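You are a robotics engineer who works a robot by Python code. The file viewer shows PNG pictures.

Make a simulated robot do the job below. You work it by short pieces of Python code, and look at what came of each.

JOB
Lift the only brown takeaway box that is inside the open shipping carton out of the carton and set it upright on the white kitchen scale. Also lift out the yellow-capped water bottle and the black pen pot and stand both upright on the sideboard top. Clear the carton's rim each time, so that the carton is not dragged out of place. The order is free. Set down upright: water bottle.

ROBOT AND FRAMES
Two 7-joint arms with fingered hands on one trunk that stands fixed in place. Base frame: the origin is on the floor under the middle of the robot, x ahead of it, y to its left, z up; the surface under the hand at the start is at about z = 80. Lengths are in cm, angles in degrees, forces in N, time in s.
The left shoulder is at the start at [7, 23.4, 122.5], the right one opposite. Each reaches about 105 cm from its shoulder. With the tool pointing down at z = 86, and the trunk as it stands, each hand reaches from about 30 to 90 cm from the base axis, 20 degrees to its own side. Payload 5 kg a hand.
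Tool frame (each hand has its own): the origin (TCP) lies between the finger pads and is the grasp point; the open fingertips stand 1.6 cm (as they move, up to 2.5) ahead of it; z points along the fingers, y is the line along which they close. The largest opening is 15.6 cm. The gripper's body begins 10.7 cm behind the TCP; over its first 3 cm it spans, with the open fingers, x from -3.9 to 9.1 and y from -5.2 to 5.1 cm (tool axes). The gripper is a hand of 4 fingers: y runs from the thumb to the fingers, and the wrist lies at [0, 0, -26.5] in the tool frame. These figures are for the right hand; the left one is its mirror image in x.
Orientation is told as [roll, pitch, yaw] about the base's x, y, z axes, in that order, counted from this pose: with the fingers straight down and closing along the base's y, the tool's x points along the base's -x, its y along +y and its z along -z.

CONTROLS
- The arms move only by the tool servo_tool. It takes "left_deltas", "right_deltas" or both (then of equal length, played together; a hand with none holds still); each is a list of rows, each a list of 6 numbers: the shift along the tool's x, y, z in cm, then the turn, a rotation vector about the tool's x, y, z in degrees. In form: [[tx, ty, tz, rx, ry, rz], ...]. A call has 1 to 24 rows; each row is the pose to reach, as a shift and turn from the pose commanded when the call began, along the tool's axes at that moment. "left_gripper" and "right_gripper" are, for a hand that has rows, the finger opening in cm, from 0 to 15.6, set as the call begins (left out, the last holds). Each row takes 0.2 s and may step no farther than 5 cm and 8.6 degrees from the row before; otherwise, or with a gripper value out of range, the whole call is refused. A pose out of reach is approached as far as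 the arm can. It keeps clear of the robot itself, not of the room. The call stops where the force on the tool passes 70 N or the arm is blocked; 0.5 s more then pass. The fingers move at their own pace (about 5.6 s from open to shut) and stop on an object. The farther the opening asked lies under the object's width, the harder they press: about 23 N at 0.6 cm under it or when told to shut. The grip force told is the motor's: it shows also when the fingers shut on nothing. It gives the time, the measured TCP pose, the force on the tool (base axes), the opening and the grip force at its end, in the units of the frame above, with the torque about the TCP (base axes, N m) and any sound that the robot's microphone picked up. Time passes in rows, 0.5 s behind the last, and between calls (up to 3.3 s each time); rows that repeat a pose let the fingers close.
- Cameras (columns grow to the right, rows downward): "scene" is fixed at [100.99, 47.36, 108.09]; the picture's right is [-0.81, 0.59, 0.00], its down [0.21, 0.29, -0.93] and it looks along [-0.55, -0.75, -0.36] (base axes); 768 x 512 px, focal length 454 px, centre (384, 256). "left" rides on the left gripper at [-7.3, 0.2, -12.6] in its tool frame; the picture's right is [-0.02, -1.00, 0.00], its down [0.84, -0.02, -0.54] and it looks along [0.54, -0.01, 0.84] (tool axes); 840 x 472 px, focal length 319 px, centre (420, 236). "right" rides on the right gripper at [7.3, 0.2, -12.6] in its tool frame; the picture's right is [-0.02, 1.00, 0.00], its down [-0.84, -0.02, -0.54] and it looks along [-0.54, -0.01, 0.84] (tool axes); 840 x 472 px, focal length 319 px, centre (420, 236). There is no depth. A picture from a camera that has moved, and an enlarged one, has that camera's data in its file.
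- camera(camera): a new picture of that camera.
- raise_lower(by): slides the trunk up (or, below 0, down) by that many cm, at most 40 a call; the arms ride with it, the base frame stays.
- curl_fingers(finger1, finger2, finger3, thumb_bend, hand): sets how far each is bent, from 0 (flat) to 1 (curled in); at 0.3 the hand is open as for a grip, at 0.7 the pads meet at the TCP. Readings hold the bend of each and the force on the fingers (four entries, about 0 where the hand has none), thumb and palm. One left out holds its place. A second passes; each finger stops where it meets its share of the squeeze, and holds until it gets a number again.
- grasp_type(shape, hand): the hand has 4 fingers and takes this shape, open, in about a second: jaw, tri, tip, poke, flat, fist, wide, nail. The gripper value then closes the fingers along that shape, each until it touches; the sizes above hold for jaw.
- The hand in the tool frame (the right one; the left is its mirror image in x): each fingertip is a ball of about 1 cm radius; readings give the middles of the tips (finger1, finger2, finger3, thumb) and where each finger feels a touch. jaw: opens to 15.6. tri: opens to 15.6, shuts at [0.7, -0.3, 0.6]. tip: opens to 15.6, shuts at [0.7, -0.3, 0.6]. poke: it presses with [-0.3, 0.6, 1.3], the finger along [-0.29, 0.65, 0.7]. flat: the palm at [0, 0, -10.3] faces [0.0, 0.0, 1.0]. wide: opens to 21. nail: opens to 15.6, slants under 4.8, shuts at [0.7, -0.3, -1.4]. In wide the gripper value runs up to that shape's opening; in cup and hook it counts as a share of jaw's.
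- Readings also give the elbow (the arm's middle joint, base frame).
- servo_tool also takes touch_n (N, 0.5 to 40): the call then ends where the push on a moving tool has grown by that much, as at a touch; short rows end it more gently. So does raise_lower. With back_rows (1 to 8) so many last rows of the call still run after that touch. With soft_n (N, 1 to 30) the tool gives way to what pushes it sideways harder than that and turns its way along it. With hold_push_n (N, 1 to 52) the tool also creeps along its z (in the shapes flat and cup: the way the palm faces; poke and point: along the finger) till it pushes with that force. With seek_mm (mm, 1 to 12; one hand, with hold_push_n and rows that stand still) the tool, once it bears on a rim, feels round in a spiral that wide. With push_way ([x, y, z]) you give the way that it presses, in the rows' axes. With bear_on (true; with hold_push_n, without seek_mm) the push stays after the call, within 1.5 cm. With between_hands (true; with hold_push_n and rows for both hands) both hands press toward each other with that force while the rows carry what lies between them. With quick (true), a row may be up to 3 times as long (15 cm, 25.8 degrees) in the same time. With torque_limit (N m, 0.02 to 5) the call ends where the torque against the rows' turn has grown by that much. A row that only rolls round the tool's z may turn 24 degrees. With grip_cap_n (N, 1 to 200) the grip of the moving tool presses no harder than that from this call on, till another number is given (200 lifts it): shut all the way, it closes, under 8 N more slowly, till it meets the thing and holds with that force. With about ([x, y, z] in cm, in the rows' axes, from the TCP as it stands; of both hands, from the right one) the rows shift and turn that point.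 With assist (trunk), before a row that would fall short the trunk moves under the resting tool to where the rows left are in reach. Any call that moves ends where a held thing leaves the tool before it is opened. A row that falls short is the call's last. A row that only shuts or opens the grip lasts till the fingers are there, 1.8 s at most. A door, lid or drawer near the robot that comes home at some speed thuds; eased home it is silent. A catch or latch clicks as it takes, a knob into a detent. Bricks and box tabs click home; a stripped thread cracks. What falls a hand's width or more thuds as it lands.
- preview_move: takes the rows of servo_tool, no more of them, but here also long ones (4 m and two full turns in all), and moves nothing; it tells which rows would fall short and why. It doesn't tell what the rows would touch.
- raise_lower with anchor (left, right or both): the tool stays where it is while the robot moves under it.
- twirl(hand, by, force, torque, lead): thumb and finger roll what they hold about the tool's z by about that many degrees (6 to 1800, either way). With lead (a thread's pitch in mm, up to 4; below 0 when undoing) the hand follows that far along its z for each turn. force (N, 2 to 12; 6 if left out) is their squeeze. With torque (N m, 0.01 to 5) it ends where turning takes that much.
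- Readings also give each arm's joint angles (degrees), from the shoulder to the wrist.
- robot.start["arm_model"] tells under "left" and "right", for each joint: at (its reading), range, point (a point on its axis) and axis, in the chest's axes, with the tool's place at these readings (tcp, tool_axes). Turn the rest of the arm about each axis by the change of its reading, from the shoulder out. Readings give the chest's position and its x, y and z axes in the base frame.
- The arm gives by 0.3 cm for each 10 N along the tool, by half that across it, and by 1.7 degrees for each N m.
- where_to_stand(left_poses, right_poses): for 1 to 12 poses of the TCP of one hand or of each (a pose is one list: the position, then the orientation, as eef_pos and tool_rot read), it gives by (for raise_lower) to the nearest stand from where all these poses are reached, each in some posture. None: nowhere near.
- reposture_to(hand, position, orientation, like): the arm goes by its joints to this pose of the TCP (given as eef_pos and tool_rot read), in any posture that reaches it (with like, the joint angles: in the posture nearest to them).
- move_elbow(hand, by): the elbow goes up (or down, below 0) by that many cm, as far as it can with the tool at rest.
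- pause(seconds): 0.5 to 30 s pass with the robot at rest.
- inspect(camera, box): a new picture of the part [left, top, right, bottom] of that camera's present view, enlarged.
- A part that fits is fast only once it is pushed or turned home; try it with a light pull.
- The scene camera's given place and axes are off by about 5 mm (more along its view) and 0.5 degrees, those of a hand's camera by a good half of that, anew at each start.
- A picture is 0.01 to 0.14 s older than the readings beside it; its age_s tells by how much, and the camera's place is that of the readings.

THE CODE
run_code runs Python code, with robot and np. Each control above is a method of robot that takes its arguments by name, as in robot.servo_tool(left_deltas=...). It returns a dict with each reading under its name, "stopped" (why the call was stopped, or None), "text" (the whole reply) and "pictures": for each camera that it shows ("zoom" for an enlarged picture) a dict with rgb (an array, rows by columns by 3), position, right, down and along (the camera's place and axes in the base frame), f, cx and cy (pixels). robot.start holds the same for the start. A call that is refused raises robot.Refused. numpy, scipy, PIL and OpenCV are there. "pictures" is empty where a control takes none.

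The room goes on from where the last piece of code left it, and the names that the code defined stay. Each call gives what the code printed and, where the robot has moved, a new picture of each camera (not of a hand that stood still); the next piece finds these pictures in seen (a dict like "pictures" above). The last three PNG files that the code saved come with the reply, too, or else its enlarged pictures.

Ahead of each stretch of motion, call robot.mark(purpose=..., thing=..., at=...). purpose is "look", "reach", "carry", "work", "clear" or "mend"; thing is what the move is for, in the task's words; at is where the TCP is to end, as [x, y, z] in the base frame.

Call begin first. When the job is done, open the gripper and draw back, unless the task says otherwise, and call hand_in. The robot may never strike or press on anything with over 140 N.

Request:
begin()

```text
The code runs in /workdir/runs/start0.
clock: 0.0
left_eef_pos: [61.51, -6.12, 107.89]
left_tool_rot: [0.0, 0.0, 0.1]
left_force: [0.0, -0.4, -0.6]
left_ft_torque: [0.02, 0.03, 0.01]
left_opening: 15.58
left_gripper_force: 0.1
left_shape: jaw
left_bend: [0.3, 0.3, 0.3, 0.3]
left_finger forces: [0.0, 0.0, 0.1, 0.0, 0.1, 0.1]
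left_fingertips: [[-2.12, 8.76, 0.63], [2.19, 8.74, 0.6], [2.25, -8.73, 0.59], [-2.2, -8.78, 0.58]]
left_joint angles: [87.7, 14.9, -70.6, 72.7, -98.0, 107.2, -33.8]
left_elbow: [41.92, 29.33, 122.1]
right_eef_pos: [39.71, -51.95, 111.12]
right_tool_rot: [0.0, 0.1, 0.1]
right_force: [-0.1, -0.3, 0.5]
right_ft_torque: [-0.02, 0.04, -0.05]
right_opening: 15.59
right_gripper_force: 0.0
right_shape: jaw
right_bend: [0.3, 0.3, 0.3, 0.3]
right_finger forces: [0.1, 0.1, 0.0, 0.1, 0.1, 0.0]
right_fingertips: [[2.22, 8.72, 0.59], [-2.24, 8.73, 0.56], [-2.19, -8.69, 0.6], [2.15, -8.63, 0.58]]
right_joint angles: [-61.8, 75.0, 86.9, 108.6, -89.1, 115.2, 93.9]
right_elbow: [1.69, -58.04, 119.41]
trunk travel left (down, up): [-61.1, 32.9]
chest position: [-0.1, 0.05, 122.55]
chest axes: [[1.0, 0.0004, -0.0001], [-0.0004, 1.0, 0.0002], [0.0001, -0.0002, 1.0]]
at 0 s; pictures: scene, right, left
```

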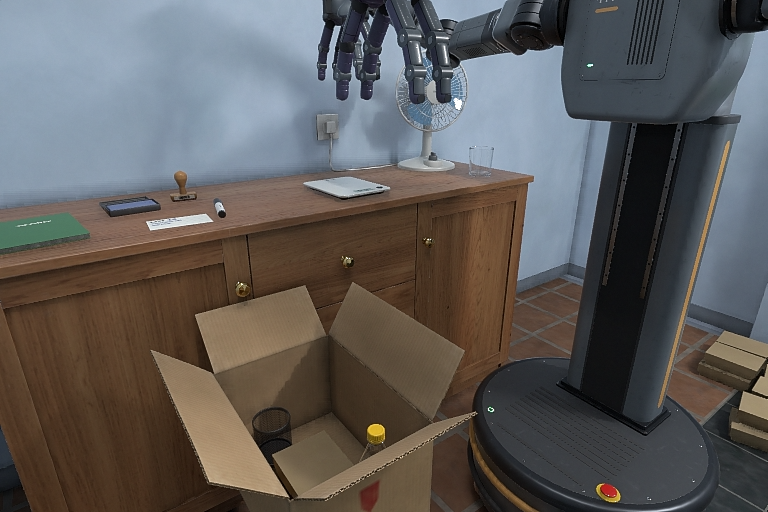

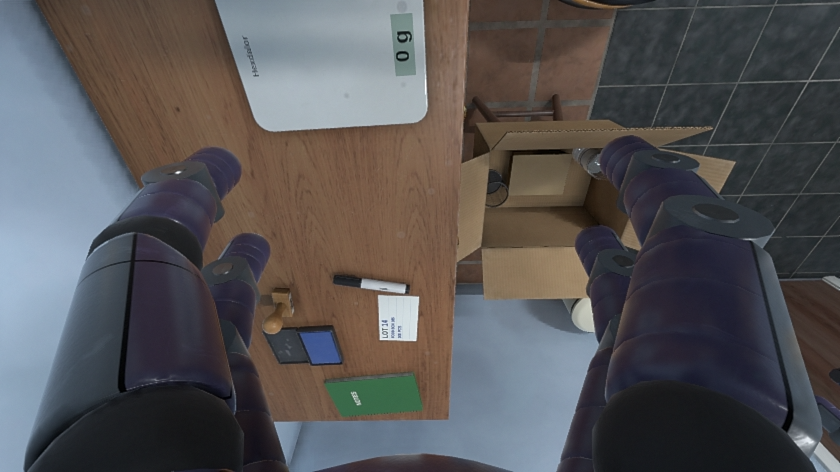

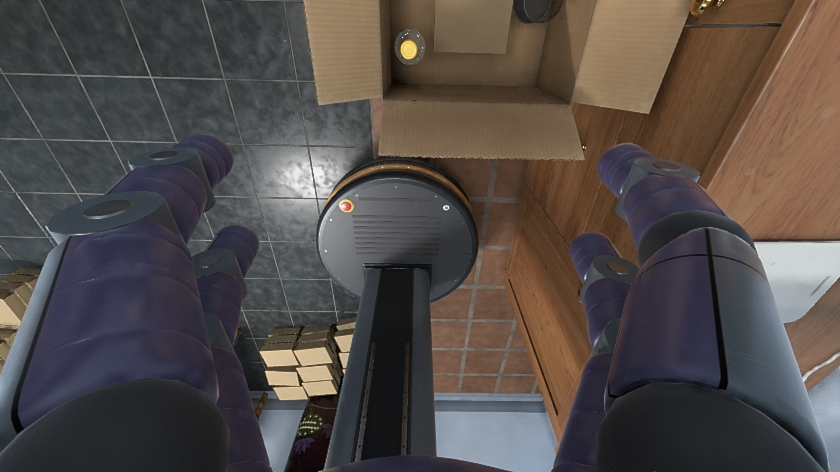

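```python
import json
from PIL import Image
s=robot.start
for k,v in s.items():
    if k=='pictures':
        for c,p in v.items():
            print(c,{a:(b if a!='rgb' else b.shape) for a,b in p.items()})
    elif k!='text': print(k,v)
def zoom(cam,box,name):
    r=robot.inspect(camera=cam,box=box)
    p=r['pictures']['zoom']
    Image.fromarray(p['rgb']).save(name)
    print({a:(b if a!='rgb' else b.shape) for a,b in p.items()})
    return p
z1=zoom('scene',[140,270,500,512],'z1.png')
z2=zoom('right',[440,90,740,310],'z2.png')
z3=zoom('left',[290,0,710,180],'z3.png')
```

```text
stopped None
clock 0.0
left_eef_pos [61.51, -6.12, 107.89]
left_tool_rot [0.0, 0.0, 0.1]
left_force [0.0, -0.4, -0.6]
left_ft_torque [0.02, 0.03, 0.01]
left_opening 15.58
left_gripper_force 0.1
left_shape jaw
left_bend [0.3, 0.3, 0.3, 0.3]
left_finger forces [0.0, 0.0, 0.1, 0.0, 0.1, 0.1]
left_fingertips [[-2.12, 8.76, 0.63], [2.19, 8.74, 0.6], [2.25, -8.73, 0.59], [-2.2, -8.78, 0.58]]
left_joint angles [87.7, 14.9, -70.6, 72.7, -98.0, 107.2, -33.8]
left_elbow [41.92, 29.33, 122.1]
right_eef_pos [39.71, -51.95, 111.12]
right_tool_rot [0.0, 0.1, 0.1]
right_force [-0.1, -0.3, 0.5]
right_ft_torque [-0.02, 0.04, -0.05]
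right_opening 15.59
right_gripper_force 0.0
right_shape jaw
right_bend [0.3, 0.3, 0.3, 0.3]
right_finger forces [0.1, 0.1, 0.0, 0.1, 0.1, 0.0]
right_fingertips [[2.22, 8.72, 0.59], [-2.24, 8.73, 0.56], [-2.19, -8.69, 0.6], [2.15, -8.63, 0.58]]
right_joint angles [-61.8, 75.0, 86.9, 108.6, -89.1, 115.2, 93.9]
right_elbow [1.69, -58.04, 119.41]
trunk travel left (down, up) [-61.1, 32.9]
chest position [-0.1, 0.05, 122.55]
chest axes [[1.0, 0.0004, -0.0001], [-0.0004, 1.0, 0.0002], [0.0001, -0.0002, 1.0]]
scene {'position': array([100.99,  47.36, 108.09]), 'right': array([-0.8073,  0.5901,  0.    ]), 'down': array([ 0.2112,  0.2889, -0.9338]), 'along': array([-0.551 , -0.7539, -0.3579]), 'f': 454.0, 'cx': 384.0, 'cy': 256.0, 'age_s': 0.053, 'rgb': (512, 768, 3)}
right {'position': array([ 32.48, -52.  , 123.7 ]), 'right': array([ 0.0231,  0.9997, -0.0018]), 'down': array([ 0.8382, -0.0184,  0.5449]), 'along': array([ 0.5448, -0.0141, -0.8384]), 'f': 319.0, 'cx': 420.0, 'cy': 236.0, 'age_s': 0.038, 'rgb': (472, 840, 3)}
left {'position': array([ 68.78,  -6.16, 120.33]), 'right': array([ 2.480e-02, -9.997e-01, -3.000e-04]), 'down': array([-0.8382, -0.021 ,  0.5449]), 'along': array([-0.5448, -0.0133, -0.8385]), 'f': 319.0, 'cx': 420.0, 'cy': 236.0, 'age_s': 0.041, 'rgb': (472, 840, 3)}
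arm_model {'left': {'at': [87.67, 14.88, -70.57, 72.69, -98.03, 107.23, -33.77], 'range': [[-66.0, 170.0], [-23.0, 147.0], [-147.0, 147.0], [2.0, 144.0], [-164.0, 164.0], [-115.0, 115.0], [-172.0, 172.0]], 'point': [[6.98, 15.73, 0.01], [6.98, 23.39, 0.0], [17.16, 26.09, -0.41], [41.76, 29.42, -0.31], [51.72, 20.38, 3.26], [61.35, -6.2, 11.78], [61.35, -6.2, 6.28]], 'axis': [[0.0, -1.0, 0.0002], [0.0405, 0.0002, 0.9992], [-0.9657, -0.2568, 0.0392], [0.0472, -0.3217, -0.9457], [-0.5313, 0.7936, -0.2965], [0.831, 0.5563, -0.0001], [-0.0001, 0.0003, 1.0]], 'slides': [False, False, False, False, False, False, False], 'tcp': [61.35, -6.2, -14.69], 'tool_axes': [[-1.0, -0.0005, -0.0001], [-0.0005, 1.0, -0.0003], [0.0001, -0.0003, -1.0]]}, 'right': {'at': [-61.81, 74.97, 86.87, 108.57, -89.13, 115.16, 93.88], 'range': [[-66.0, 170.0], [-23.0, 147.0], [-147.0, 147.0], [2.0, 144.0], [-164.0, 164.0], [-115.0, 115.0], [-172.0, 172.0]], 'point': [[6.98, -15.67, 0.01], [6.98, -23.33, 0.01], [4.57, -33.51, -1.28], [1.83, -58.12, -2.95], [14.24, -60.56, 2.85], [39.72, -52.0, 15.07], [39.72, -52.0, 9.57]], 'axis': [[0.0, -1.0, 0.0002], [-0.4726, 0.0002, 0.8813], [-0.2286, -0.9658, -0.1223], [-0.4253, -0.014, 0.9049], [0.9029, 0.0621, 0.4253], [-0.0686, 0.9976, -0.0001], [0.0001, -0.0001, -1.0]], 'slides': [False, False, False, False, False, False, False], 'tcp': [39.72, -52.01, -11.39], 'tool_axes': [[-1.0, -0.001, -0.0001], [-0.001, 1.0, -0.0001], [0.0001, -0.0001, -1.0]]}}
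{'position': array([100.99,  47.36, 108.09]), 'right': array([-0.8073,  0.5901,  0.    ]), 'down': array([ 0.2112,  0.2889, -0.9338]), 'along': array([-0.551 , -0.7539, -0.3579]), 'f': 960.5, 'cx': 519.4, 'cy': -29.6, 'age_s': 0.053, 'rgb': (512, 768, 3)}
{'position': array([ 32.48, -52.  , 123.7 ]), 'right': array([ 0.0231,  0.9997, -0.0018]), 'down': array([ 0.8382, -0.0184,  0.5449]), 'along': array([ 0.5448, -0.0141, -0.8384]), 'f': 684.4, 'cx': 55.3, 'cy': 313.2, 'age_s': 0.038, 'rgb': (472, 840, 3)}
{'position': array([ 68.78,  -6.16, 120.33]), 'right': array([ 2.480e-02, -9.997e-01, -3.000e-04]), 'down': array([-0.8382, -0.021 ,  0.5449]), 'along': array([-0.5448, -0.0133, -0.8385]), 'f': 638.0, 'cx': 260.0, 'cy': 472.0, 'age_s': 0.041, 'rgb': (472, 840, 3)}
at 0 s; pictures: z1.png, z2.png, z3.png
```

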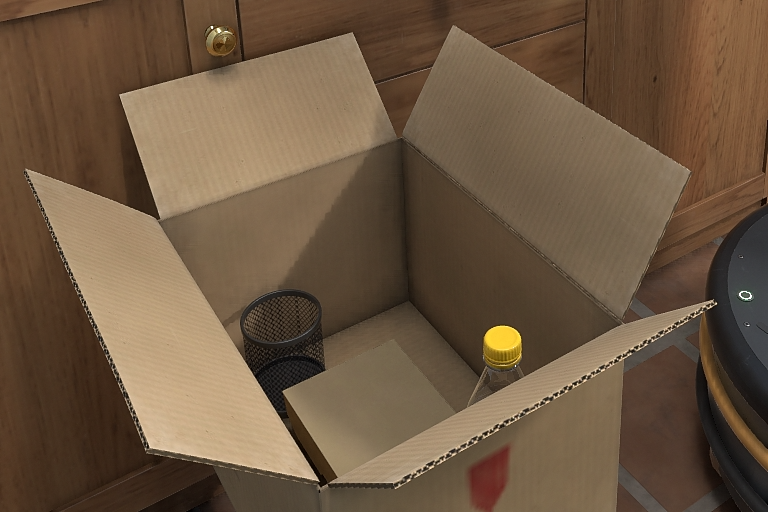

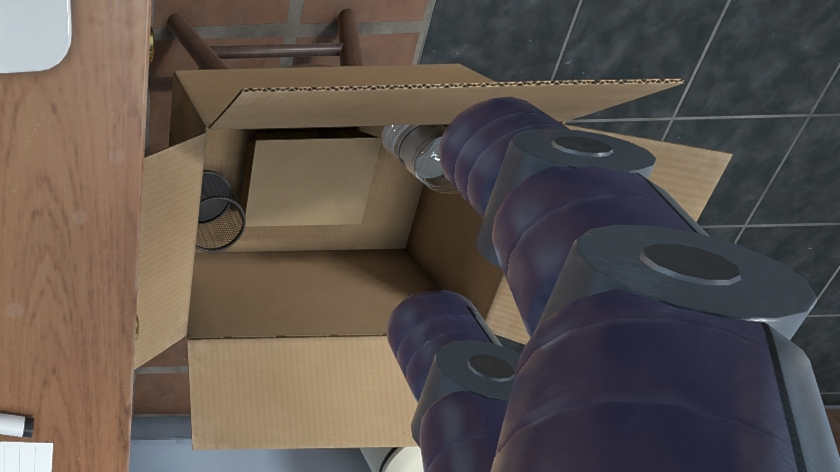

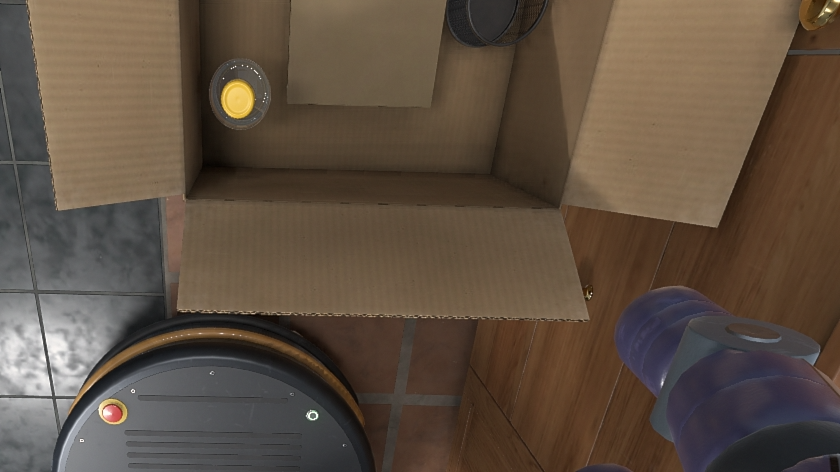

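```python
def ray(p,u,v):
    d=p['along']+p['right']*(u-p['cx'])/p['f']+p['down']*(v-p['cy'])/p['f']
    return np.array(p['position'],float), d/np.linalg.norm(d)
def tri(*obs):
    A=np.zeros((3,3));b=np.zeros(3)
    rs=[ray(*o) for o in obs]
    for o,d in rs:
        M=np.eye(3)-np.outer(d,d);A+=M;b+=M@o
    X=np.linalg.solve(A,b)
    res=[round(float(np.linalg.norm((np.eye(3)-np.outer(d,d))@(X-o))),2) for o,d in rs]
    return np.round(X,2),res
def onz(p,u,v,z):
    o,d=ray(p,u,v);return np.round(o+d*(z-o[2])/d[2],2)
def proj(p,X):
    d=np.array(X,float)-p['position'];a=d@p['along']
    return np.array([p['cx']+p['f']*(d@p['right'])/a,p['cy']+p['f']*(d@p['down'])/a])
S,R0,L0=[s['pictures'][k] for k in ('scene','right','left')]
z4=zoom('scene',[235,390,415,510],'z4.png')
z5=zoom('right',[470,130,630,220],'z5.png')
z6=zoom('left',[380,0,580,112],'z6.png')
```

```text
{'position': array([100.99,  47.36, 108.09]), 'right': array([-0.8073,  0.5901,  0.    ]), 'down': array([ 0.2112,  0.2889, -0.9338]), 'along': array([-0.551 , -0.7539, -0.3579]), 'f': 1936.9, 'cx': 635.7, 'cy': -571.7, 'age_s': 0.053, 'rgb': (512, 768, 3)}
{'position': array([ 32.48, -52.  , 123.7 ]), 'right': array([ 0.0231,  0.9997, -0.0018]), 'down': array([ 0.8382, -0.0184,  0.5449]), 'along': array([ 0.5448, -0.0141, -0.8384]), 'f': 1673.0, 'cx': -261.8, 'cy': 555.9, 'age_s': 0.038, 'rgb': (472, 840, 3)}
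{'position': array([ 68.78,  -6.16, 120.33]), 'right': array([ 2.480e-02, -9.997e-01, -3.000e-04]), 'down': array([-0.8382, -0.021 ,  0.5449]), 'along': array([-0.5448, -0.0133, -0.8385]), 'f': 1339.8, 'cx': 168.0, 'cy': 991.2, 'age_s': 0.041, 'rgb': (472, 840, 3)}
at 0 s; pictures: z4.png, z5.png, z6.png
```

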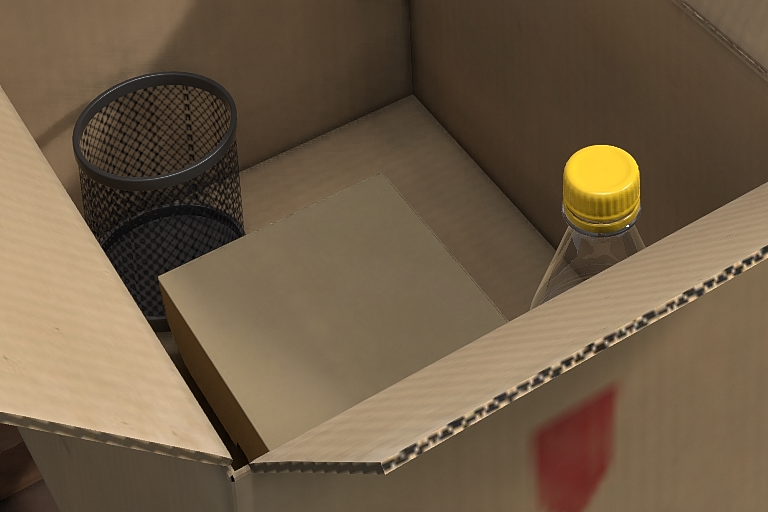

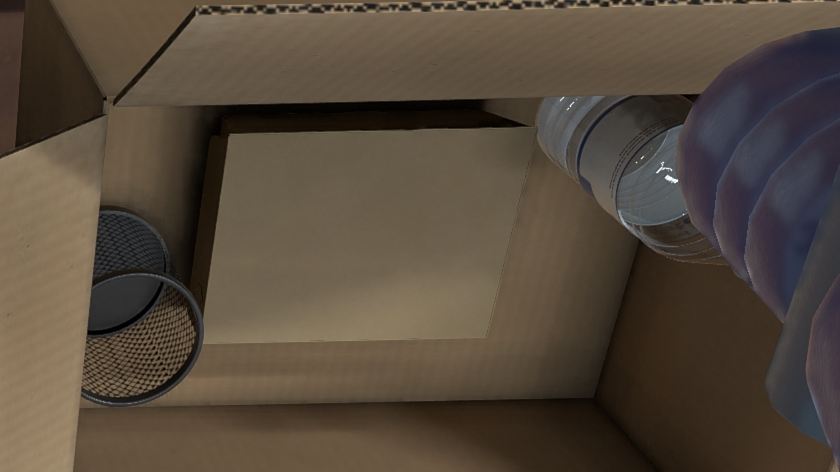

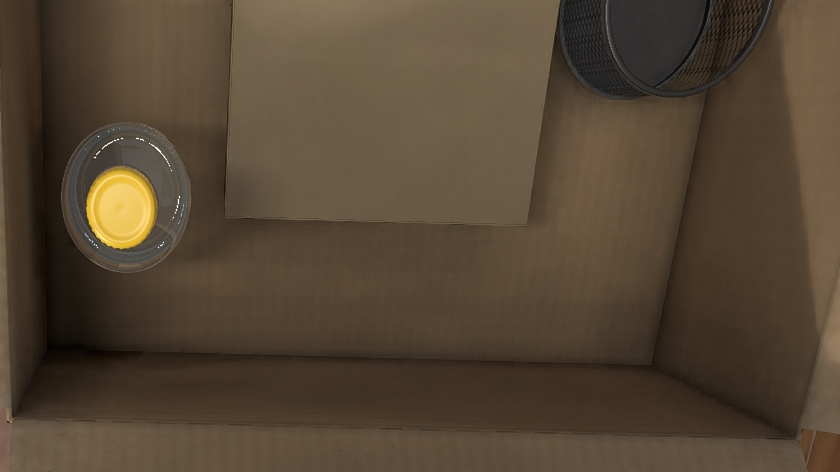

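```python
print('box -x-y',tri((z4,381,172),(z5,229,134),(z6,527,225)))
print('box +x-y',tri((z4,159,277),(z5,203,343)))
print('box -x+y',tri((z5,536,127),(z6,225,217)))
print('floor -x-y',tri((z4,414,95),(z6,652,365)))
print('rim -x-y',tri((z1,402,138),(z2,206,130),(z3,562,207)))
print('rim +x-y',tri((z1,160,220),(z2,188,338)))
print('rim -x+y',tri((z1,622,322),(z3,186,198)))
print('cap',tri((z4,602,170),(z6,120,208)))
print('flap -x, -y tip',tri((z1,454,26),(z2,243,89),(z3,588,320)))
print('flap -x, +y tip',tri((z1,690,172),(z2,683,80),(z3,178,311)))
print('flap -y, -x tip',tri((z1,353,33),(z3,718,227)))
print('flap +y, -x tip',tri((z1,714,301),(z3,57,210),(z2,732,154)))
print('flap +x, -y tip',tri((z1,25,170),(z2,194,448)))
z7=zoom('scene',[280,120,540,230],'z7.png')
z8=zoom('scene',[0,150,260,280],'z8.png')
z9=zoom('right',[190,0,490,170],'z9.png')
```

```text
box -x-y (array([ 63.91, -26.19,  34.73]), [0.19, 0.42, 0.49])
box +x-y (array([ 76.09, -26.11,  34.99]), [0.2, 0.2])
box -x+y (array([64.07, -9.24, 33.72]), [0.32, 0.32])
floor -x-y (array([ 56.58, -36.3 ,  29.52]), [0.27, 0.27])
rim -x-y (array([ 56.41, -36.66,  51.78]), [0.37, 0.16, 0.53])
rim +x-y (array([ 82.99, -36.36,  52.25]), [0.06, 0.06])
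rim -x+y (array([56.81,  0.97, 52.69]), [0.16, 0.16])
cap (array([65.34, -4.01, 51.94]), [0.17, 0.17])
flap -x, -y tip (array([ 49.  , -36.46,  63.7 ]), [0.15, 0.26, 0.42])
flap -x, +y tip (array([49.14,  0.75, 64.  ]), [0.24, 0.37, 0.22])
flap -y, -x tip (array([ 56.86, -46.64,  61.26]), [0.44, 0.44])
flap +y, -x tip (array([56.92, 11.  , 61.48]), [0.31, 0.37, 0.44])
flap +x, -y tip (array([ 93.22, -36.35,  61.68]), [0.12, 0.12])
{'position': array([100.99,  47.36, 108.09]), 'right': array([-0.8073,  0.5901,  0.    ]), 'down': array([ 0.2112,  0.2889, -0.9338]), 'along': array([-0.551 , -0.7539, -0.3579]), 'f': 1340.9, 'cx': 307.2, 'cy': 495.3, 'age_s': 0.053, 'rgb': (512, 768, 3)}
{'position': array([100.99,  47.36, 108.09]), 'right': array([-0.8073,  0.5901,  0.    ]), 'down': array([ 0.2112,  0.2889, -0.9338]), 'along': array([-0.551 , -0.7539, -0.3579]), 'f': 1340.9, 'cx': 1134.3, 'cy': 377.1, 'age_s': 0.053, 'rgb': (512, 768, 3)}
{'position': array([ 32.48, -52.  , 123.7 ]), 'right': array([ 0.0231,  0.9997, -0.0018]), 'down': array([ 0.8382, -0.0184,  0.5449]), 'along': array([ 0.5448, -0.0141, -0.8384]), 'f': 885.7, 'cx': 642.1, 'cy': 655.2, 'age_s': 0.038, 'rgb': (472, 840, 3)}
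at 0 s; pictures: z7.png, z8.png, z9.png
```

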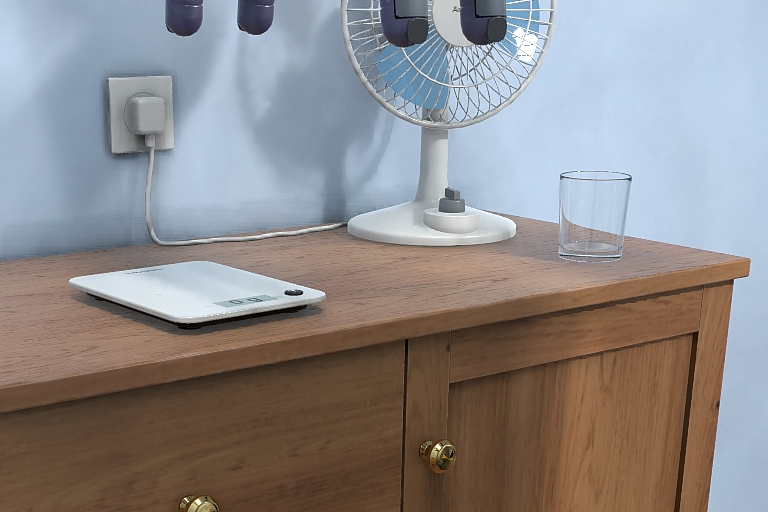

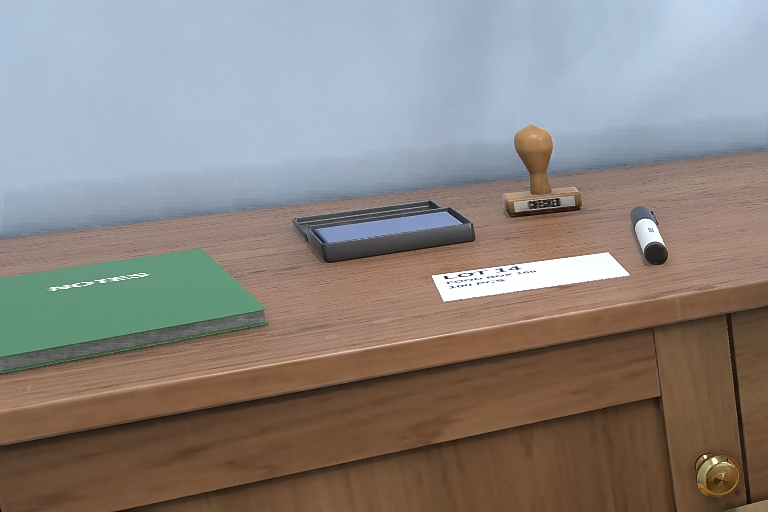

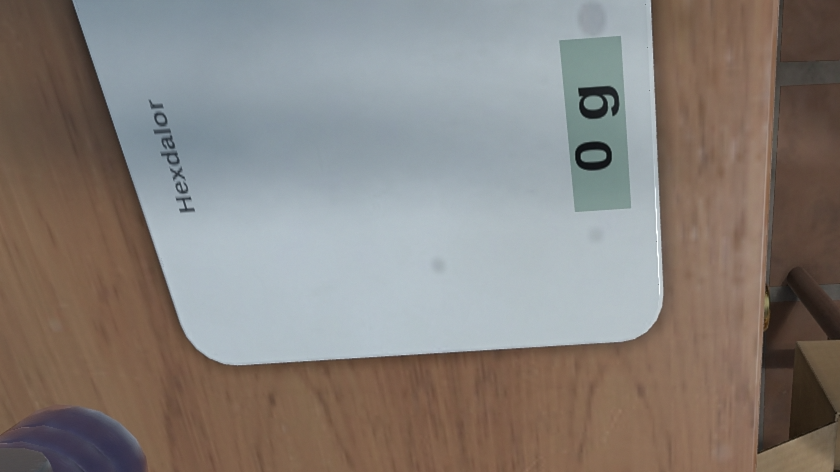

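```python
z10=zoom('right',[250,260,460,420],'z10.png')
z11=zoom('scene',[295,160,400,215],'z11.png')
z12=zoom('left',[720,220,840,340],'z12.png')
```

```text
{'position': array([ 32.48, -52.  , 123.7 ]), 'right': array([ 0.0231,  0.9997, -0.0018]), 'down': array([ 0.8382, -0.0184,  0.5449]), 'along': array([ 0.5448, -0.0141, -0.8384]), 'f': 941.0, 'cx': 611.8, 'cy': -70.8, 'age_s': 0.038, 'rgb': (472, 840, 3)}
{'position': array([100.99,  47.36, 108.09]), 'right': array([-0.8073,  0.5901,  0.    ]), 'down': array([ 0.2112,  0.2889, -0.9338]), 'along': array([-0.551 , -0.7539, -0.3579]), 'f': 3320.4, 'cx': 651.0, 'cy': 757.0, 'age_s': 0.053, 'rgb': (512, 768, 3)}
{'position': array([ 68.78,  -6.16, 120.33]), 'right': array([ 2.480e-02, -9.997e-01, -3.000e-04]), 'down': array([-0.8382, -0.021 ,  0.5449]), 'along': array([-0.5448, -0.0133, -0.8385]), 'f': 1254.7, 'cx': -812.0, 'cy': 62.9, 'age_s': 0.041, 'rgb': (472, 840, 3)}
at 0 s; pictures: z10.png, z11.png, z12.png
```

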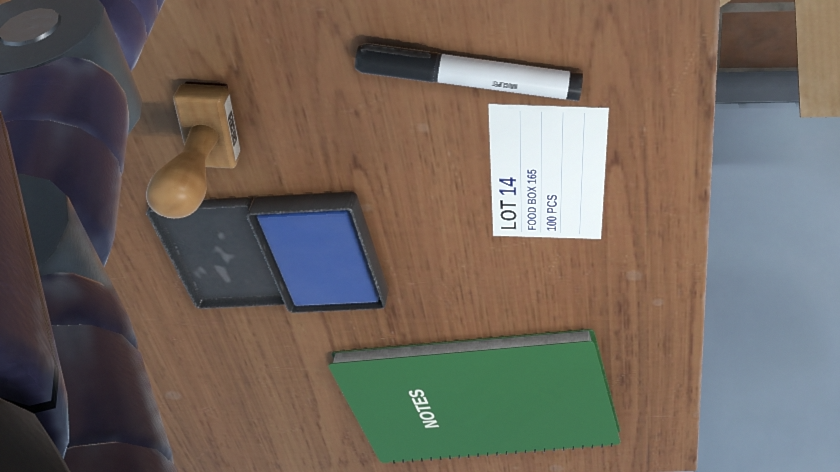

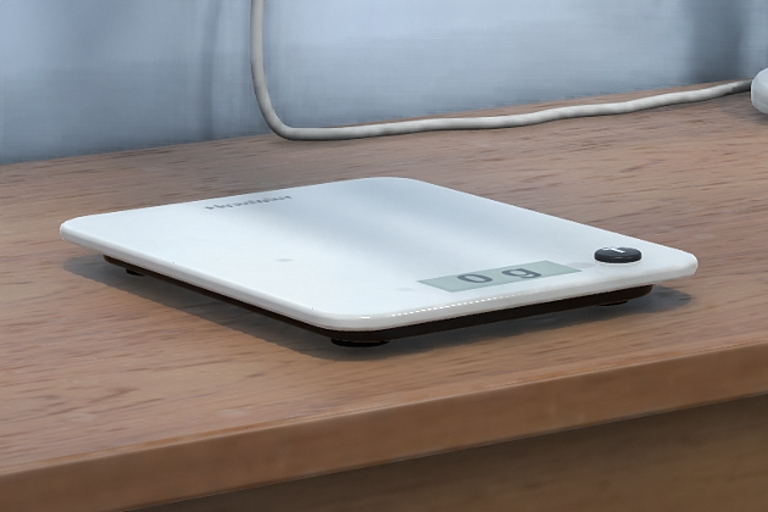

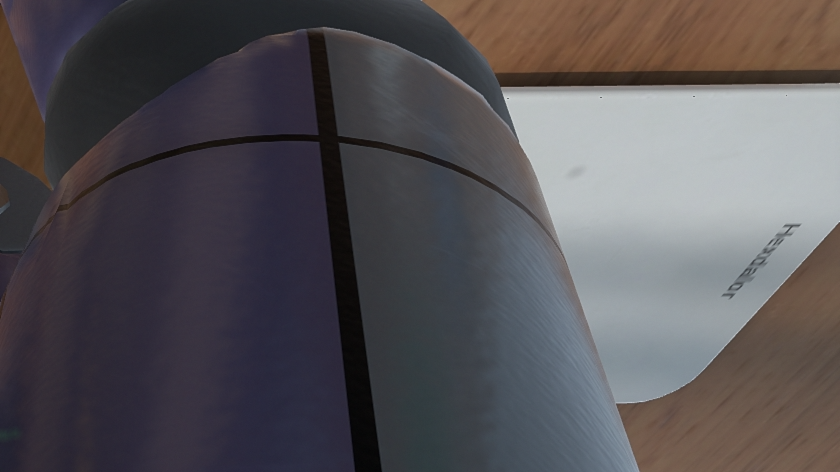

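```python
print('card',tri((z8,432,275),(z10,493,236)),tri((z8,443,301),(z10,601,238)),tri((z8,630,275),(z10,608,108)),tri((z8,608,252),(z10,489,104)))
print('disp',tri((z11,417,281),(z9,575,211)),tri((z11,449,292),(z9,631,208)),tri((z11,582,270),(z9,621,36)),tri((z11,547,260),(z9,559,40)))
print('spot',tri((z11,283,260),(z9,437,265),(z12,575,172)))
zs=82.2
for n,uv in dict(a=(55,228),b=(345,320),c=(702,260),d=(395,174),btn=(618,255)).items(): print(n,onz(z11,*uv,zs))
for uv in [(72,0),(185,330),(230,364),(630,341),(662,300),(651,0)]: print(uv,onz(z9,*uv,zs))
print('edge')
for uv in [(469,0),(460,200),(449,419),(275,420),(40,0),(137,185)]: print(uv,onz(R0,*uv,80))
for n,uv in dict(fan=(432,228),glass=(590,255),corner=(750,260),cord=(160,243),back=(0,262)).items(): print(n,onz(z7,*uv,80))
for n,uv in dict(pen1=(355,58),pen2=(582,88),stamp=(205,120)).items(): print(n,onz(z10,*uv,80.8))
```

```text
card (array([ 86.65, -61.68,  79.49]), [0.26, 0.26]) (array([ 87.24, -54.07,  79.44]), [0.16, 0.16]) (array([ 74.63, -53.21,  79.37]), [0.25, 0.25]) (array([ 74.08, -60.77,  79.38]), [0.27, 0.27])
disp (array([ 37.06, -55.01,  80.74]), [0.19, 0.19]) (array([ 37.09, -52.62,  80.76]), [0.08, 0.08]) (array([ 30.98, -52.86,  80.71]), [0.04, 0.04]) (array([ 30.98, -55.3 ,  80.66]), [0.12, 0.12])
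spot (array([ 39.2 , -61.5 ,  80.82]), [0.44, 0.07, 0.44])
a [ 46.55 -64.78  82.2 ]
b [ 45.42 -45.88  82.2 ]
c [ 30.37 -46.18  82.2 ]
d [ 30.79 -66.13  82.2 ]
btn [ 32.31 -48.62  82.2 ]
(72, 0) [ 29.46 -73.55  82.2 ]
(185, 330) [ 41.48 -72.93  82.2 ]
(230, 364) [ 43.03 -71.31  82.2 ]
(630, 341) [ 42.42 -52.85  82.2 ]
(662, 300) [ 40.69 -51.38  82.2 ]
(651, 0) [ 29.97 -51.68  82.2 ]
edge
(469, 0) [ 29.95 -46.61  80.  ]
(460, 200) [ 54.48 -46.5   80.  ]
(449, 419) [117.87 -46.5   80.  ]
(275, 420) [117.48 -92.01  80.  ]
(40, 0) [ 28.85 -94.01  80.  ]
(137, 185) [ 50.94 -94.48  80.  ]
fan [ -8.3  -76.38  80.  ]
glass [-10.91 -53.06  80.  ]
corner [-22.73 -40.91  80.  ]
cord [ 23.58 -87.24  80.  ]
back [ 43.09 -87.66  80.  ]
pen1 [ 69.19 -68.27  80.8 ]
pen2 [ 71.88 -54.81  80.8 ]
stamp [ 74.06 -78.55  80.8 ]
at 0 s; pictures: none, as the robot has not moved
```

```python
from scipy.spatial.transform import Rotation as Rot
from scipy.optimize import least_squares
AM=s['arm_model']
def fk(q,side='right',h=122.55):
    m=AM[side];R=np.eye(3);t=np.zeros(3);pts=[]
    for i in range(7):
        p=np.array(m['point'][i]);a=np.array(m['axis'][i]);a=a/np.linalg.norm(a)
        pts.append(R@p+t)
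        Ri=Rot.from_rotvec(a*np.radians(q[i]-m['at'][i])).as_matrix()
        t=t+R@(p-Ri@p);R=R@Ri
    off=np.array([-0.1,0.05,h])
    return R@np.array(m['tcp'])+t+off, R@np.array(m['tool_axes']).T, np.array(pts)+off
RD=np.diag([-1.,1,-1])
def Rof(rpy): return Rot.from_euler('xyz',rpy,degrees=True).as_matrix()@RD
def rpyof(R): return Rot.from_matrix(R@RD).as_euler('xyz',degrees=True)
def swivel(pts):
    S_,E,W=pts[1],pts[3],pts[5]
    n=(W-S_)/np.linalg.norm(W-S_);u=np.array([0,0,1.])-n*n[2];u/=np.linalg.norm(u);r=np.cross(n,u)
    e=E-S_;return np.degrees(np.arctan2(e@u,e@r))   # 0: out to the right, 90: up
def ik(P,R,h,sw,q0):
    lo,hi=np.array(AM['right']['range']).T
    def f(q):
        p,Rq,pts=fk(q,'right',h)
        return np.r_[p-P,30*Rot.from_matrix(Rq@R.T).as_rotvec(),0.02*(swivel(pts)-sw)]
    r=least_squares(f,np.clip(q0,lo+.01,hi-.01),bounds=(lo,hi))
    p,Rq,pts=fk(r.x,'right',h)
    return r.x,np.linalg.norm(r.fun[:6]),pts
q0=np.array(s['right_joint angles'])
print(fk(q0)[0],swivel(fk(q0)[2]))
# pot rim circle fit
def fitcircle(obs,x0):
    def f(x):
        return [np.hypot(*(onz2(p,u,v,x[2])[:2]-x[:2]))-x[3] for p,u,v in obs]
    r=least_squares(f,x0);return np.round(r.x,2),np.round(np.abs(r.fun).max(),2)
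def onz2(p,u,v,z):
    o,d=ray(p,u,v);return o+d*(z-o[2])/d[2]
print('pot',fitcircle([(z4,73,140),(z4,170,71),(z4,237,115),(z4,140,183),(z4,100,95),(z4,210,160),(z5,140,269),(z5,204,325),(z5,120,406),(z5,180,380),(z5,185,287),(z6,672,98),(z6,604,25),(z6,774,0),(z6,740,63)],[74,-31,39.5,4]))
poses={'box':([70,-17.7,32],[0,0,90]),'pot':([74,-31.5,36.5],[0,27,90]),'bot':([65.3,-4,43.5],[0,0,90]),
'boxup':([66,-25,88],[0,0,90]),'scale':([35,-64,84],[0,0,90]),'scaleup':([35,-64,92],[0,0,90]),'potpl':([56,-72,86.5],[0,27,90]),'botpl':([56,-57,93.5],[0,0,90]),'botup':([56,-57,106],[0,0,90])}
print(np.round(Rof([0,27,90]),2))
r=robot.where_to_stand(right_poses=[list(a)+list(b) for a,b in poses.values()]);print(r['text'])
for h in (97,):
  for n,(P,o) in poses.items():
    for sw in (0,30,60):
        q,e,pts=ik(np.array(P),Rof(o),h,sw,[60,40,70,60,-90,90,30])
        print(h,n,sw,np.round(q),round(e,2),'sw',round(swivel(pts)),'elbow',np.round(pts[3]))
```

```text
[ 39.61548565 -51.92397179 111.19491098] -16.982805449687696
pot (array([ 73.74, -31.4 ,  39.36,   4.03]), np.float64(0.65))
[[-0.   -1.   -0.  ]
 [-0.89  0.   -0.45]
 [ 0.45 -0.   -0.89]]
by: -30.0
97 box 0 [ 59.  20. -90.  36. -99.  61.  18.] 0.0 sw 0 elbow [ 36. -32.  80.]
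97 box 30 [  73.   16. -132.   37.  -59.   49.   16.] 0.0 sw 30 elbow [ 39. -31.  85.]
97 box 60 [  77.   13. -147.   39.  -43.   45.   13.] 0.01 sw 41 elbow [ 40. -29.  86.]
97 pot 0 [  60.   13.  -70.   23. -141.   74.   18.] 0.0 sw 0 elbow [ 38. -28.  80.]
97 pot 30 [  69.   10. -121.   19.  -93.   66.   21.] 0.0 sw 30 elbow [ 39. -27.  83.]
97 pot 60 [  73.    8. -147.   20.  -67.   62.   21.] 0.05 sw 44 elbow [ 40. -26.  84.]
97 bot 0 [  70.   22.  -96.   61. -101.   70.   42.] 0.0 sw 0 elbow [ 39. -33.  85.]
97 bot 30 [  89.   14. -131.   62.  -69.   54.   41.] 0.0 sw 30 elbow [ 41. -30.  94.]
97 bot 60 [  96.    8. -147.   63.  -50.   46.   36.] 0.0 sw 45 elbow [ 42. -26.  98.]
97 boxup 0 [107.  49. -92.  76. -81. 103.  28.] 0.0 sw 0 elbow [ 31. -47. 104.]
97 boxup 30 [ 136.   40. -138.   78.  -54.   86.   21.] 0.0 sw 30 elbow [ 28. -44. 116.]
97 boxup 60 [ 141.   36. -147.   79.  -47.   82.   19.] 0.01 sw 38 elbow [ 27. -43. 118.]
97 scale 0 [-66.  67.  92.  99. -96. 115. -16.] 0.09 sw -20 elbow [ -3. -57.  93.]
97 scale 30 [-66.  67.  92.  99. -96. 115. -16.] 0.1 sw -20 elbow [ -3. -57.  93.]
97 scale 60 [-66.  67.  92.  99. -96. 115. -16.] 0.1 sw -20 elbow [ -3. -57.  93.]
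97 scaleup 0 [ 62. 118. -47.  94. -76. 106. -17.] 0.0 sw 0 elbow [ -5. -56. 106.]
97 scaleup 30 [ 34. 137. -44.  95. -53.  87. -27.] 0.0 sw 30 elbow [ -5. -49. 118.]
97 scaleup 60 [ 24. 147. -47.  97. -40.  80. -34.] 0.01 sw 45 elbow [ -2. -44. 124.]
97 potpl 0 [ -41.  101.   54.   74. -113.   99.  -13.] 0.0 sw 0 elbow [ 14. -57. 103.]
97 potpl 30 [-13. 121.   2.  73. -84.  81. -10.] 0.0 sw 30 elbow [ 14. -53. 114.]
97 potpl 60 [-17. 142. -21.  75. -54.  64. -17.] 0.0 sw 60 elbow [ 18. -46. 122.]
97 botpl 0 [ 148.   72. -134.   71.  -80.  107.   -6.] 0.0 sw 0 elbow [ 16. -56. 107.]
97 botpl 30 [ 157.   69. -147.   71.  -74.  104.   -7.] 0.03 sw 6 elbow [ 15. -55. 109.]
97 botpl 60 [ 157.   69. -147.   71.  -74.  104.   -7.] 0.06 sw 6 elbow [ 15. -55. 109.]
97 botup 0 [ 153.   59. -136.   55.  -73.  115.  -13.] 0.01 sw 4 elbow [ 18. -52. 114.]
97 botup 30 [ 157.   56. -147.   55.  -67.  112.  -14.] 0.02 sw 11 elbow [ 18. -51. 115.]
97 botup 60 [ 157.   56. -147.   55.  -66.  112.  -14.] 0.05 sw 11 elbow [ 18. -51. 115.]
at 0 s; pictures: scene
```

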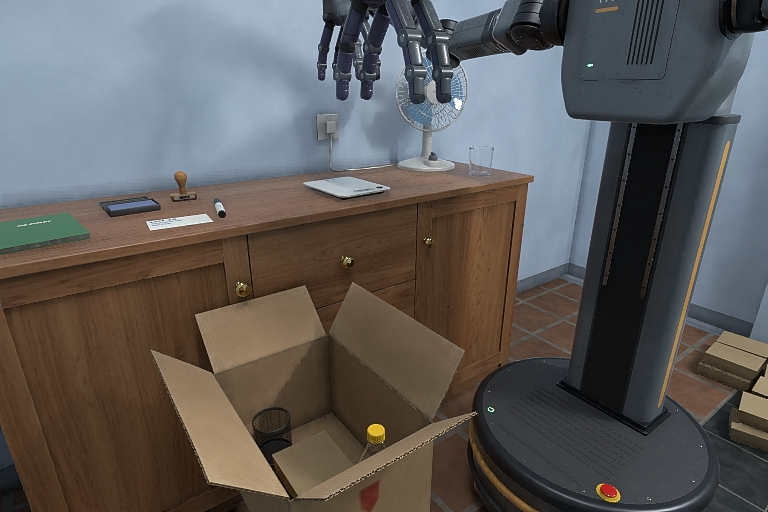

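```python
from math import comb
from scipy.spatial.transform import Slerp
last=s
def pose(side='right'):
    return np.array(last[side+'_eef_pos'],float),Rof(last[side+'_tool_rot'])
def prof(n,ramp=0.25):
    t=(np.arange(n)+.5)/n
    v=np.minimum(1,np.minimum(t,1-t)/ramp);v=np.sin(v*np.pi/2)
    return np.cumsum(v)/v.sum()
def path(side,ctrl,rpy=None,n=None,step=3.6,rspan=(0,1),ramp=0.25):
    P0,Rs=pose(side)
    C=np.array([P0]+[np.array(c,float) for c in ctrl]);k=len(C)-1
    t=np.linspace(0,1,400)[:,None]
    B=sum(comb(k,i)*t**i*(1-t)**(k-i)*C[i] for i in range(k+1))
    L=np.r_[0,np.cumsum(np.linalg.norm(np.diff(B,axis=0),axis=1))]
    Re=Rs if rpy is None else Rof(rpy)
    rv=Rot.from_matrix(Rs.T@Re).as_rotvec()
    if n is None: n=int(min(24,max(3,np.ceil(L[-1]/step*1.22),np.ceil(np.degrees(np.linalg.norm(rv))/5))))
    rows=[];ps=[]
    for u in prof(n,ramp):
        P=np.array([np.interp(u*L[-1],L,B[:,j]) for j in range(3)])
        w=np.clip((u-rspan[0])/(rspan[1]-rspan[0]),0,1)
        rows.append([round(float(x),3) for x in np.r_[Rs.T@(P-P0),np.degrees(rv*w)]]);ps.append(P)
    return rows,np.array(ps)
def show(r,keys=('eef_pos','tool_rot','force','ft_torque','opening','gripper_force','finger forces','fingertips','joint angles','elbow')):
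    global last
    last=r
    print('t',r['clock'],'stopped',r['stopped'],'chest',r['chest position'])
    for k in keys: print(' ',k,r.get('right_'+k))
def steps(rows):
    a=np.diff(np.vstack([np.zeros(6),rows]),axis=0)
    return round(np.linalg.norm(a[:,:3],axis=1).max(),2),round(np.linalg.norm(a[:,3:],axis=1).max(),2)
rr,ps=path('right',[(68,-20,108),(70,-17.7,72)],[0,0,90],n=22,rspan=(0,.85))
lr,pl=path('left',[(54,30,108)],None,n=13)
lr=lr+[lr[-1]]*(len(rr)-len(lr))
print(np.round(ps,1),steps(rr),steps(lr))
r=robot.preview_move(right_deltas=rr,left_deltas=lr);print(r['text'])
```

```text
[[ 40.1 -51.6 111.1]
 [ 41.1 -50.4 110.9]
 [ 42.7 -48.6 110.7]
 [ 44.7 -46.3 110.3]
 [ 47.  -43.7 109.6]
 [ 49.4 -41.  108.8]
 [ 51.8 -38.3 107.7]
 [ 54.1 -35.7 106.4]
 [ 56.3 -33.2 104.9]
 [ 58.4 -30.8 103.1]
 [ 60.5 -28.5 101. ]
 [ 62.3 -26.4  98.6]
 [ 64.  -24.5  95.9]
 [ 65.5 -22.8  92.9]
 [ 66.8 -21.4  89.8]
 [ 67.8 -20.2  86.4]
 [ 68.6 -19.3  82.9]
 [ 69.2 -18.6  79.5]
 [ 69.6 -18.1  76.5]
 [ 69.9 -17.9  74.1]
 [ 70.  -17.7  72.5]
 [ 70.  -17.7  72. ]] (np.float64(3.7), np.float64(5.87)) (np.float64(3.46), np.float64(0.0))
right hand would fall short: row 17, 18, 19, 20, 21, 22 (row 17: joint 1, 2 at its end (1 is at the shoulder); short by 3.7 cm and 6.0 degrees; another posture of the arm reaches the last pose; with assist the robot looks for a place from which the rows are in reach)
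left fingertips at the last pose, as now bent (base frame): [[56.1, 38.7, 107.3], [51.7, 38.7, 107.3], [51.7, 21.1, 107.3], [56.1, 21.1, 107.3]]
right fingertips at the last pose, as now bent (base frame): [[61.4, -20.0, 71.4], [61.4, -15.6, 71.4], [78.8, -15.6, 71.5], [78.8, -20.0, 71.5]]
at 0 s; pictures: scene
```

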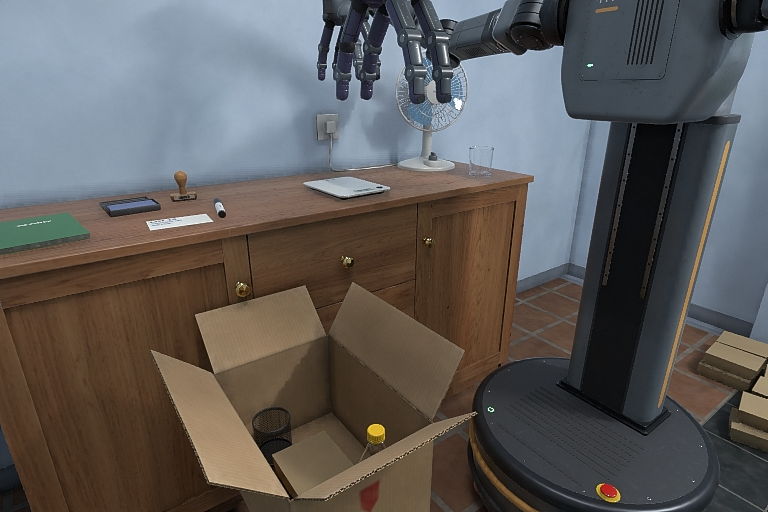

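```python
for ctrl in ([(42,-40,88),(70,-17.7,92),(70,-17.7,72)],[(45,-20,95),(70,-17.7,90),(70,-17.7,72)],[(40,-25,90),(70,-17.7,72)],[(50,-30,95),(70,-17.7,72)]):
    rr,ps=path('right',ctrl,[0,0,90],n=22,rspan=(0,.85))
    r=robot.preview_move(right_deltas=rr,left_deltas=lr);print(ctrl,r['text'].split('\n')[0])
qt,e,pts=ik(np.array([70,-17.7,72]),Rof([0,0,90]),122.55,20,[70,25,-110,50,-80,70,20]);print(np.round(qt,1),e,np.round(pts[3]))
for u in np.linspace(0,1,11):
    p,R_,pts=fk(q0+(qt-q0)*u);print(round(u,1),np.round(p),np.round(rpyof(R_)),'elbow',np.round(pts[3]),'wrist',np.round(pts[5]))
```

```text
[(42, -40, 88), (70, -17.7, 92), (70, -17.7, 72)] right hand would fall short: row 17, 18, 19, 20, 21, 22 (row 17: joint 1, 2 at its end (1 is at the shoulder); short by 2.0 cm and 3.0 degrees; another posture of the arm reaches the last pose; with assist the robot looks for a place from which the rows are in reach)
[(45, -20, 95), (70, -17.7, 90), (70, -17.7, 72)] right hand would fall short: row 17, 18, 19, 20, 21, 22 (row 17: joint 1, 2 at its end (1 is at the shoulder); short by 2.5 cm and 4.0 degrees; another posture of the arm reaches the last pose; with assist the robot looks for a place from which the rows are in reach)
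[(40, -25, 90), (70, -17.7, 72)] right hand would fall short: row 17, 18, 19, 20, 21, 22 (row 17: joint 1, 2 at its end (1 is at the shoulder); short by 0.5 cm and 1.0 degrees; another posture of the arm reaches the last pose; with assist the robot looks for a place from which the rows are in reach)
[(50, -30, 95), (70, -17.7, 72)] right hand would fall short: row 17, 18, 19, 20, 21, 22 (row 17: joint 1, 2 at its end (1 is at the shoulder); short by 0.5 cm and 1.0 degrees; another posture of the arm reaches the last pose; with assist the robot looks for a place from which the rows are in reach)
[  84.5   30.  -117.7   59.6  -77.9   61.5   27.7] 1.1148480236839995e-13 [ 38. -38. 118.]
0.0 [ 40. -52. 111.] [-0. -0.  0.] elbow [  2. -58. 120.] wrist [ 40. -52. 138.]
0.1 [ 41. -52. 105.] [11. -1.  2.] elbow [  1. -57. 116.] wrist [ 41. -57. 131.]
0.2 [ 44. -50.  98.] [21. -3.  5.] elbow [  2. -56. 111.] wrist [ 43. -59. 122.]
0.3 [ 47. -45.  91.] [30. -7. 10.] elbow [  5. -55. 107.] wrist [ 47. -58. 114.]
0.4 [ 51. -37.  86.] [ 37. -11.  17.] elbow [  9. -53. 104.] wrist [ 51. -53. 106.]
0.5 [ 54. -27.  82.] [ 40. -16.  25.] elbow [ 14. -51. 102.] wrist [ 56. -45. 101.]
0.6 [ 56. -18.  79.] [ 39. -21.  37.] elbow [ 20. -48. 101.] wrist [ 61. -35.  98.]
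0.7 [ 58. -11.  76.] [ 33. -23.  50.] elbow [ 26. -45. 103.] wrist [ 63. -26.  96.]
0.8 [59. -8. 73.] [ 23. -21.  66.] elbow [ 31. -43. 106.] wrist [ 65. -20.  96.]
0.9 [ 63. -10.  71.] [ 11. -13.  80.] elbow [ 36. -40. 112.] wrist [ 67. -17.  96.]
1.0 [ 70. -18.  72.] [ 0. -0. 90.] elbow [ 38. -38. 118.] wrist [ 70. -18.  98.]
at 0 s; pictures: scene
```

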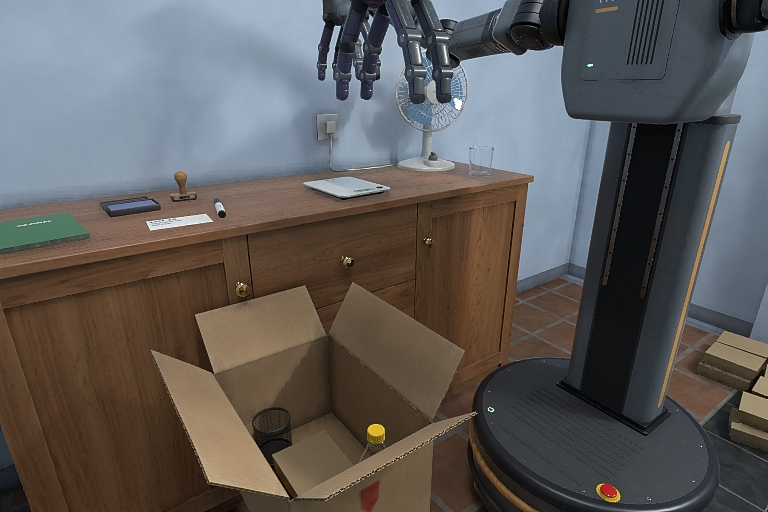

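```python
qt,e,pts=ik(np.array([70,-20,88]),Rof([0,0,90]),122.55,15,[70,25,-110,50,-80,70,20]);print(np.round(qt,1),e,np.round(pts[3]))
for u in np.linspace(0,1,11):
    p,R_,pts=fk(q0+(qt-q0)*u);print(round(u,1),np.round(p),np.round(rpyof(R_)),'elbow',np.round(pts[3]))
lr,pl=path('left',[(55,27,108)],None,n=11)
print(steps(lr))
r=robot.preview_move(left_deltas=lr);print(r['text'])
assert 'fall short' not in r['text'].split('\n')[0] or 'no row' in r['text'].lower()
robot.mark(purpose='clear',thing='shipping carton',at=[55,27,108])
r=robot.servo_tool(left_deltas=lr);show(r,());print(r['left_eef_pos'],r['left_elbow'])
robot.mark(purpose='reach',thing='brown takeaway box',at=[70,-17.7,32])
r=robot.reposture_to(hand='right',position=[70,-20,88],orientation=[0,0,90],like=[float(x) for x in qt]);show(r)
```

```text
[  96.7   39.2 -112.    70.9  -79.    75.1   29.3] 1.566254710655979e-13 [ 36. -43. 125.]
0.0 [ 40. -52. 111.] [-0. -0.  0.] elbow [  2. -58. 120.]
0.1 [ 41. -52. 106.] [ 9. -1.  4.] elbow [  2. -58. 116.]
0.2 [ 44. -49. 101.] [18. -4.  9.] elbow [  3. -57. 112.]
0.3 [ 48. -44.  96.] [26. -9. 15.] elbow [  6. -56. 108.]
0.4 [ 52. -37.  93.] [ 31. -14.  23.] elbow [ 11. -54. 106.]
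0.5 [ 55. -29.  91.] [ 33. -19.  33.] elbow [ 16. -52. 105.]
0.6 [ 58. -21.  90.] [ 30. -23.  46.] elbow [ 21. -50. 105.]
0.7 [ 60. -15.  89.] [ 24. -24.  59.] elbow [ 27. -49. 108.]
0.8 [ 62. -12.  87.] [ 16. -20.  72.] elbow [ 31. -47. 112.]
0.9 [ 65. -14.  87.] [  8. -12.  83.] elbow [ 35. -45. 118.]
1.0 [ 70. -20.  88.] [ 0.  0. 90.] elbow [ 36. -43. 125.]
(np.float64(3.73), np.float64(0.0))
every row is in reach
left fingertips at the last pose, as now bent (base frame): [[57.1, 35.7, 107.3], [52.7, 35.7, 107.3], [52.7, 18.1, 107.3], [57.1, 18.1, 107.3]]
t 2.6 stopped None chest [-0.03, -0.0, 122.46]
[54.67, 26.8, 107.86] [24.14, 53.94, 122.3]
t 11.3 stopped None chest [0.08, 0.02, 122.53]
  eef_pos [69.98, -20.0, 88.02]
  tool_rot [0.1, -0.2, 89.7]
  force [-0.8, -0.2, -0.3]
  ft_torque [0.02, 0.02, -0.01]
  opening 15.59
  gripper_force 0.0
  finger forces [0.0, 0.0, 0.0, 0.0, 0.1, 0.0]
  fingertips [[2.22, 8.72, 0.59], [-2.24, 8.73, 0.56], [-2.19, -8.69, 0.6], [2.15, -8.63, 0.58]]
  joint angles [96.3, 39.5, -111.3, 71.1, -79.2, 75.3, 29.6]
  elbow [35.87, -43.26, 124.63]
at 11 s; pictures: scene, right, left
```

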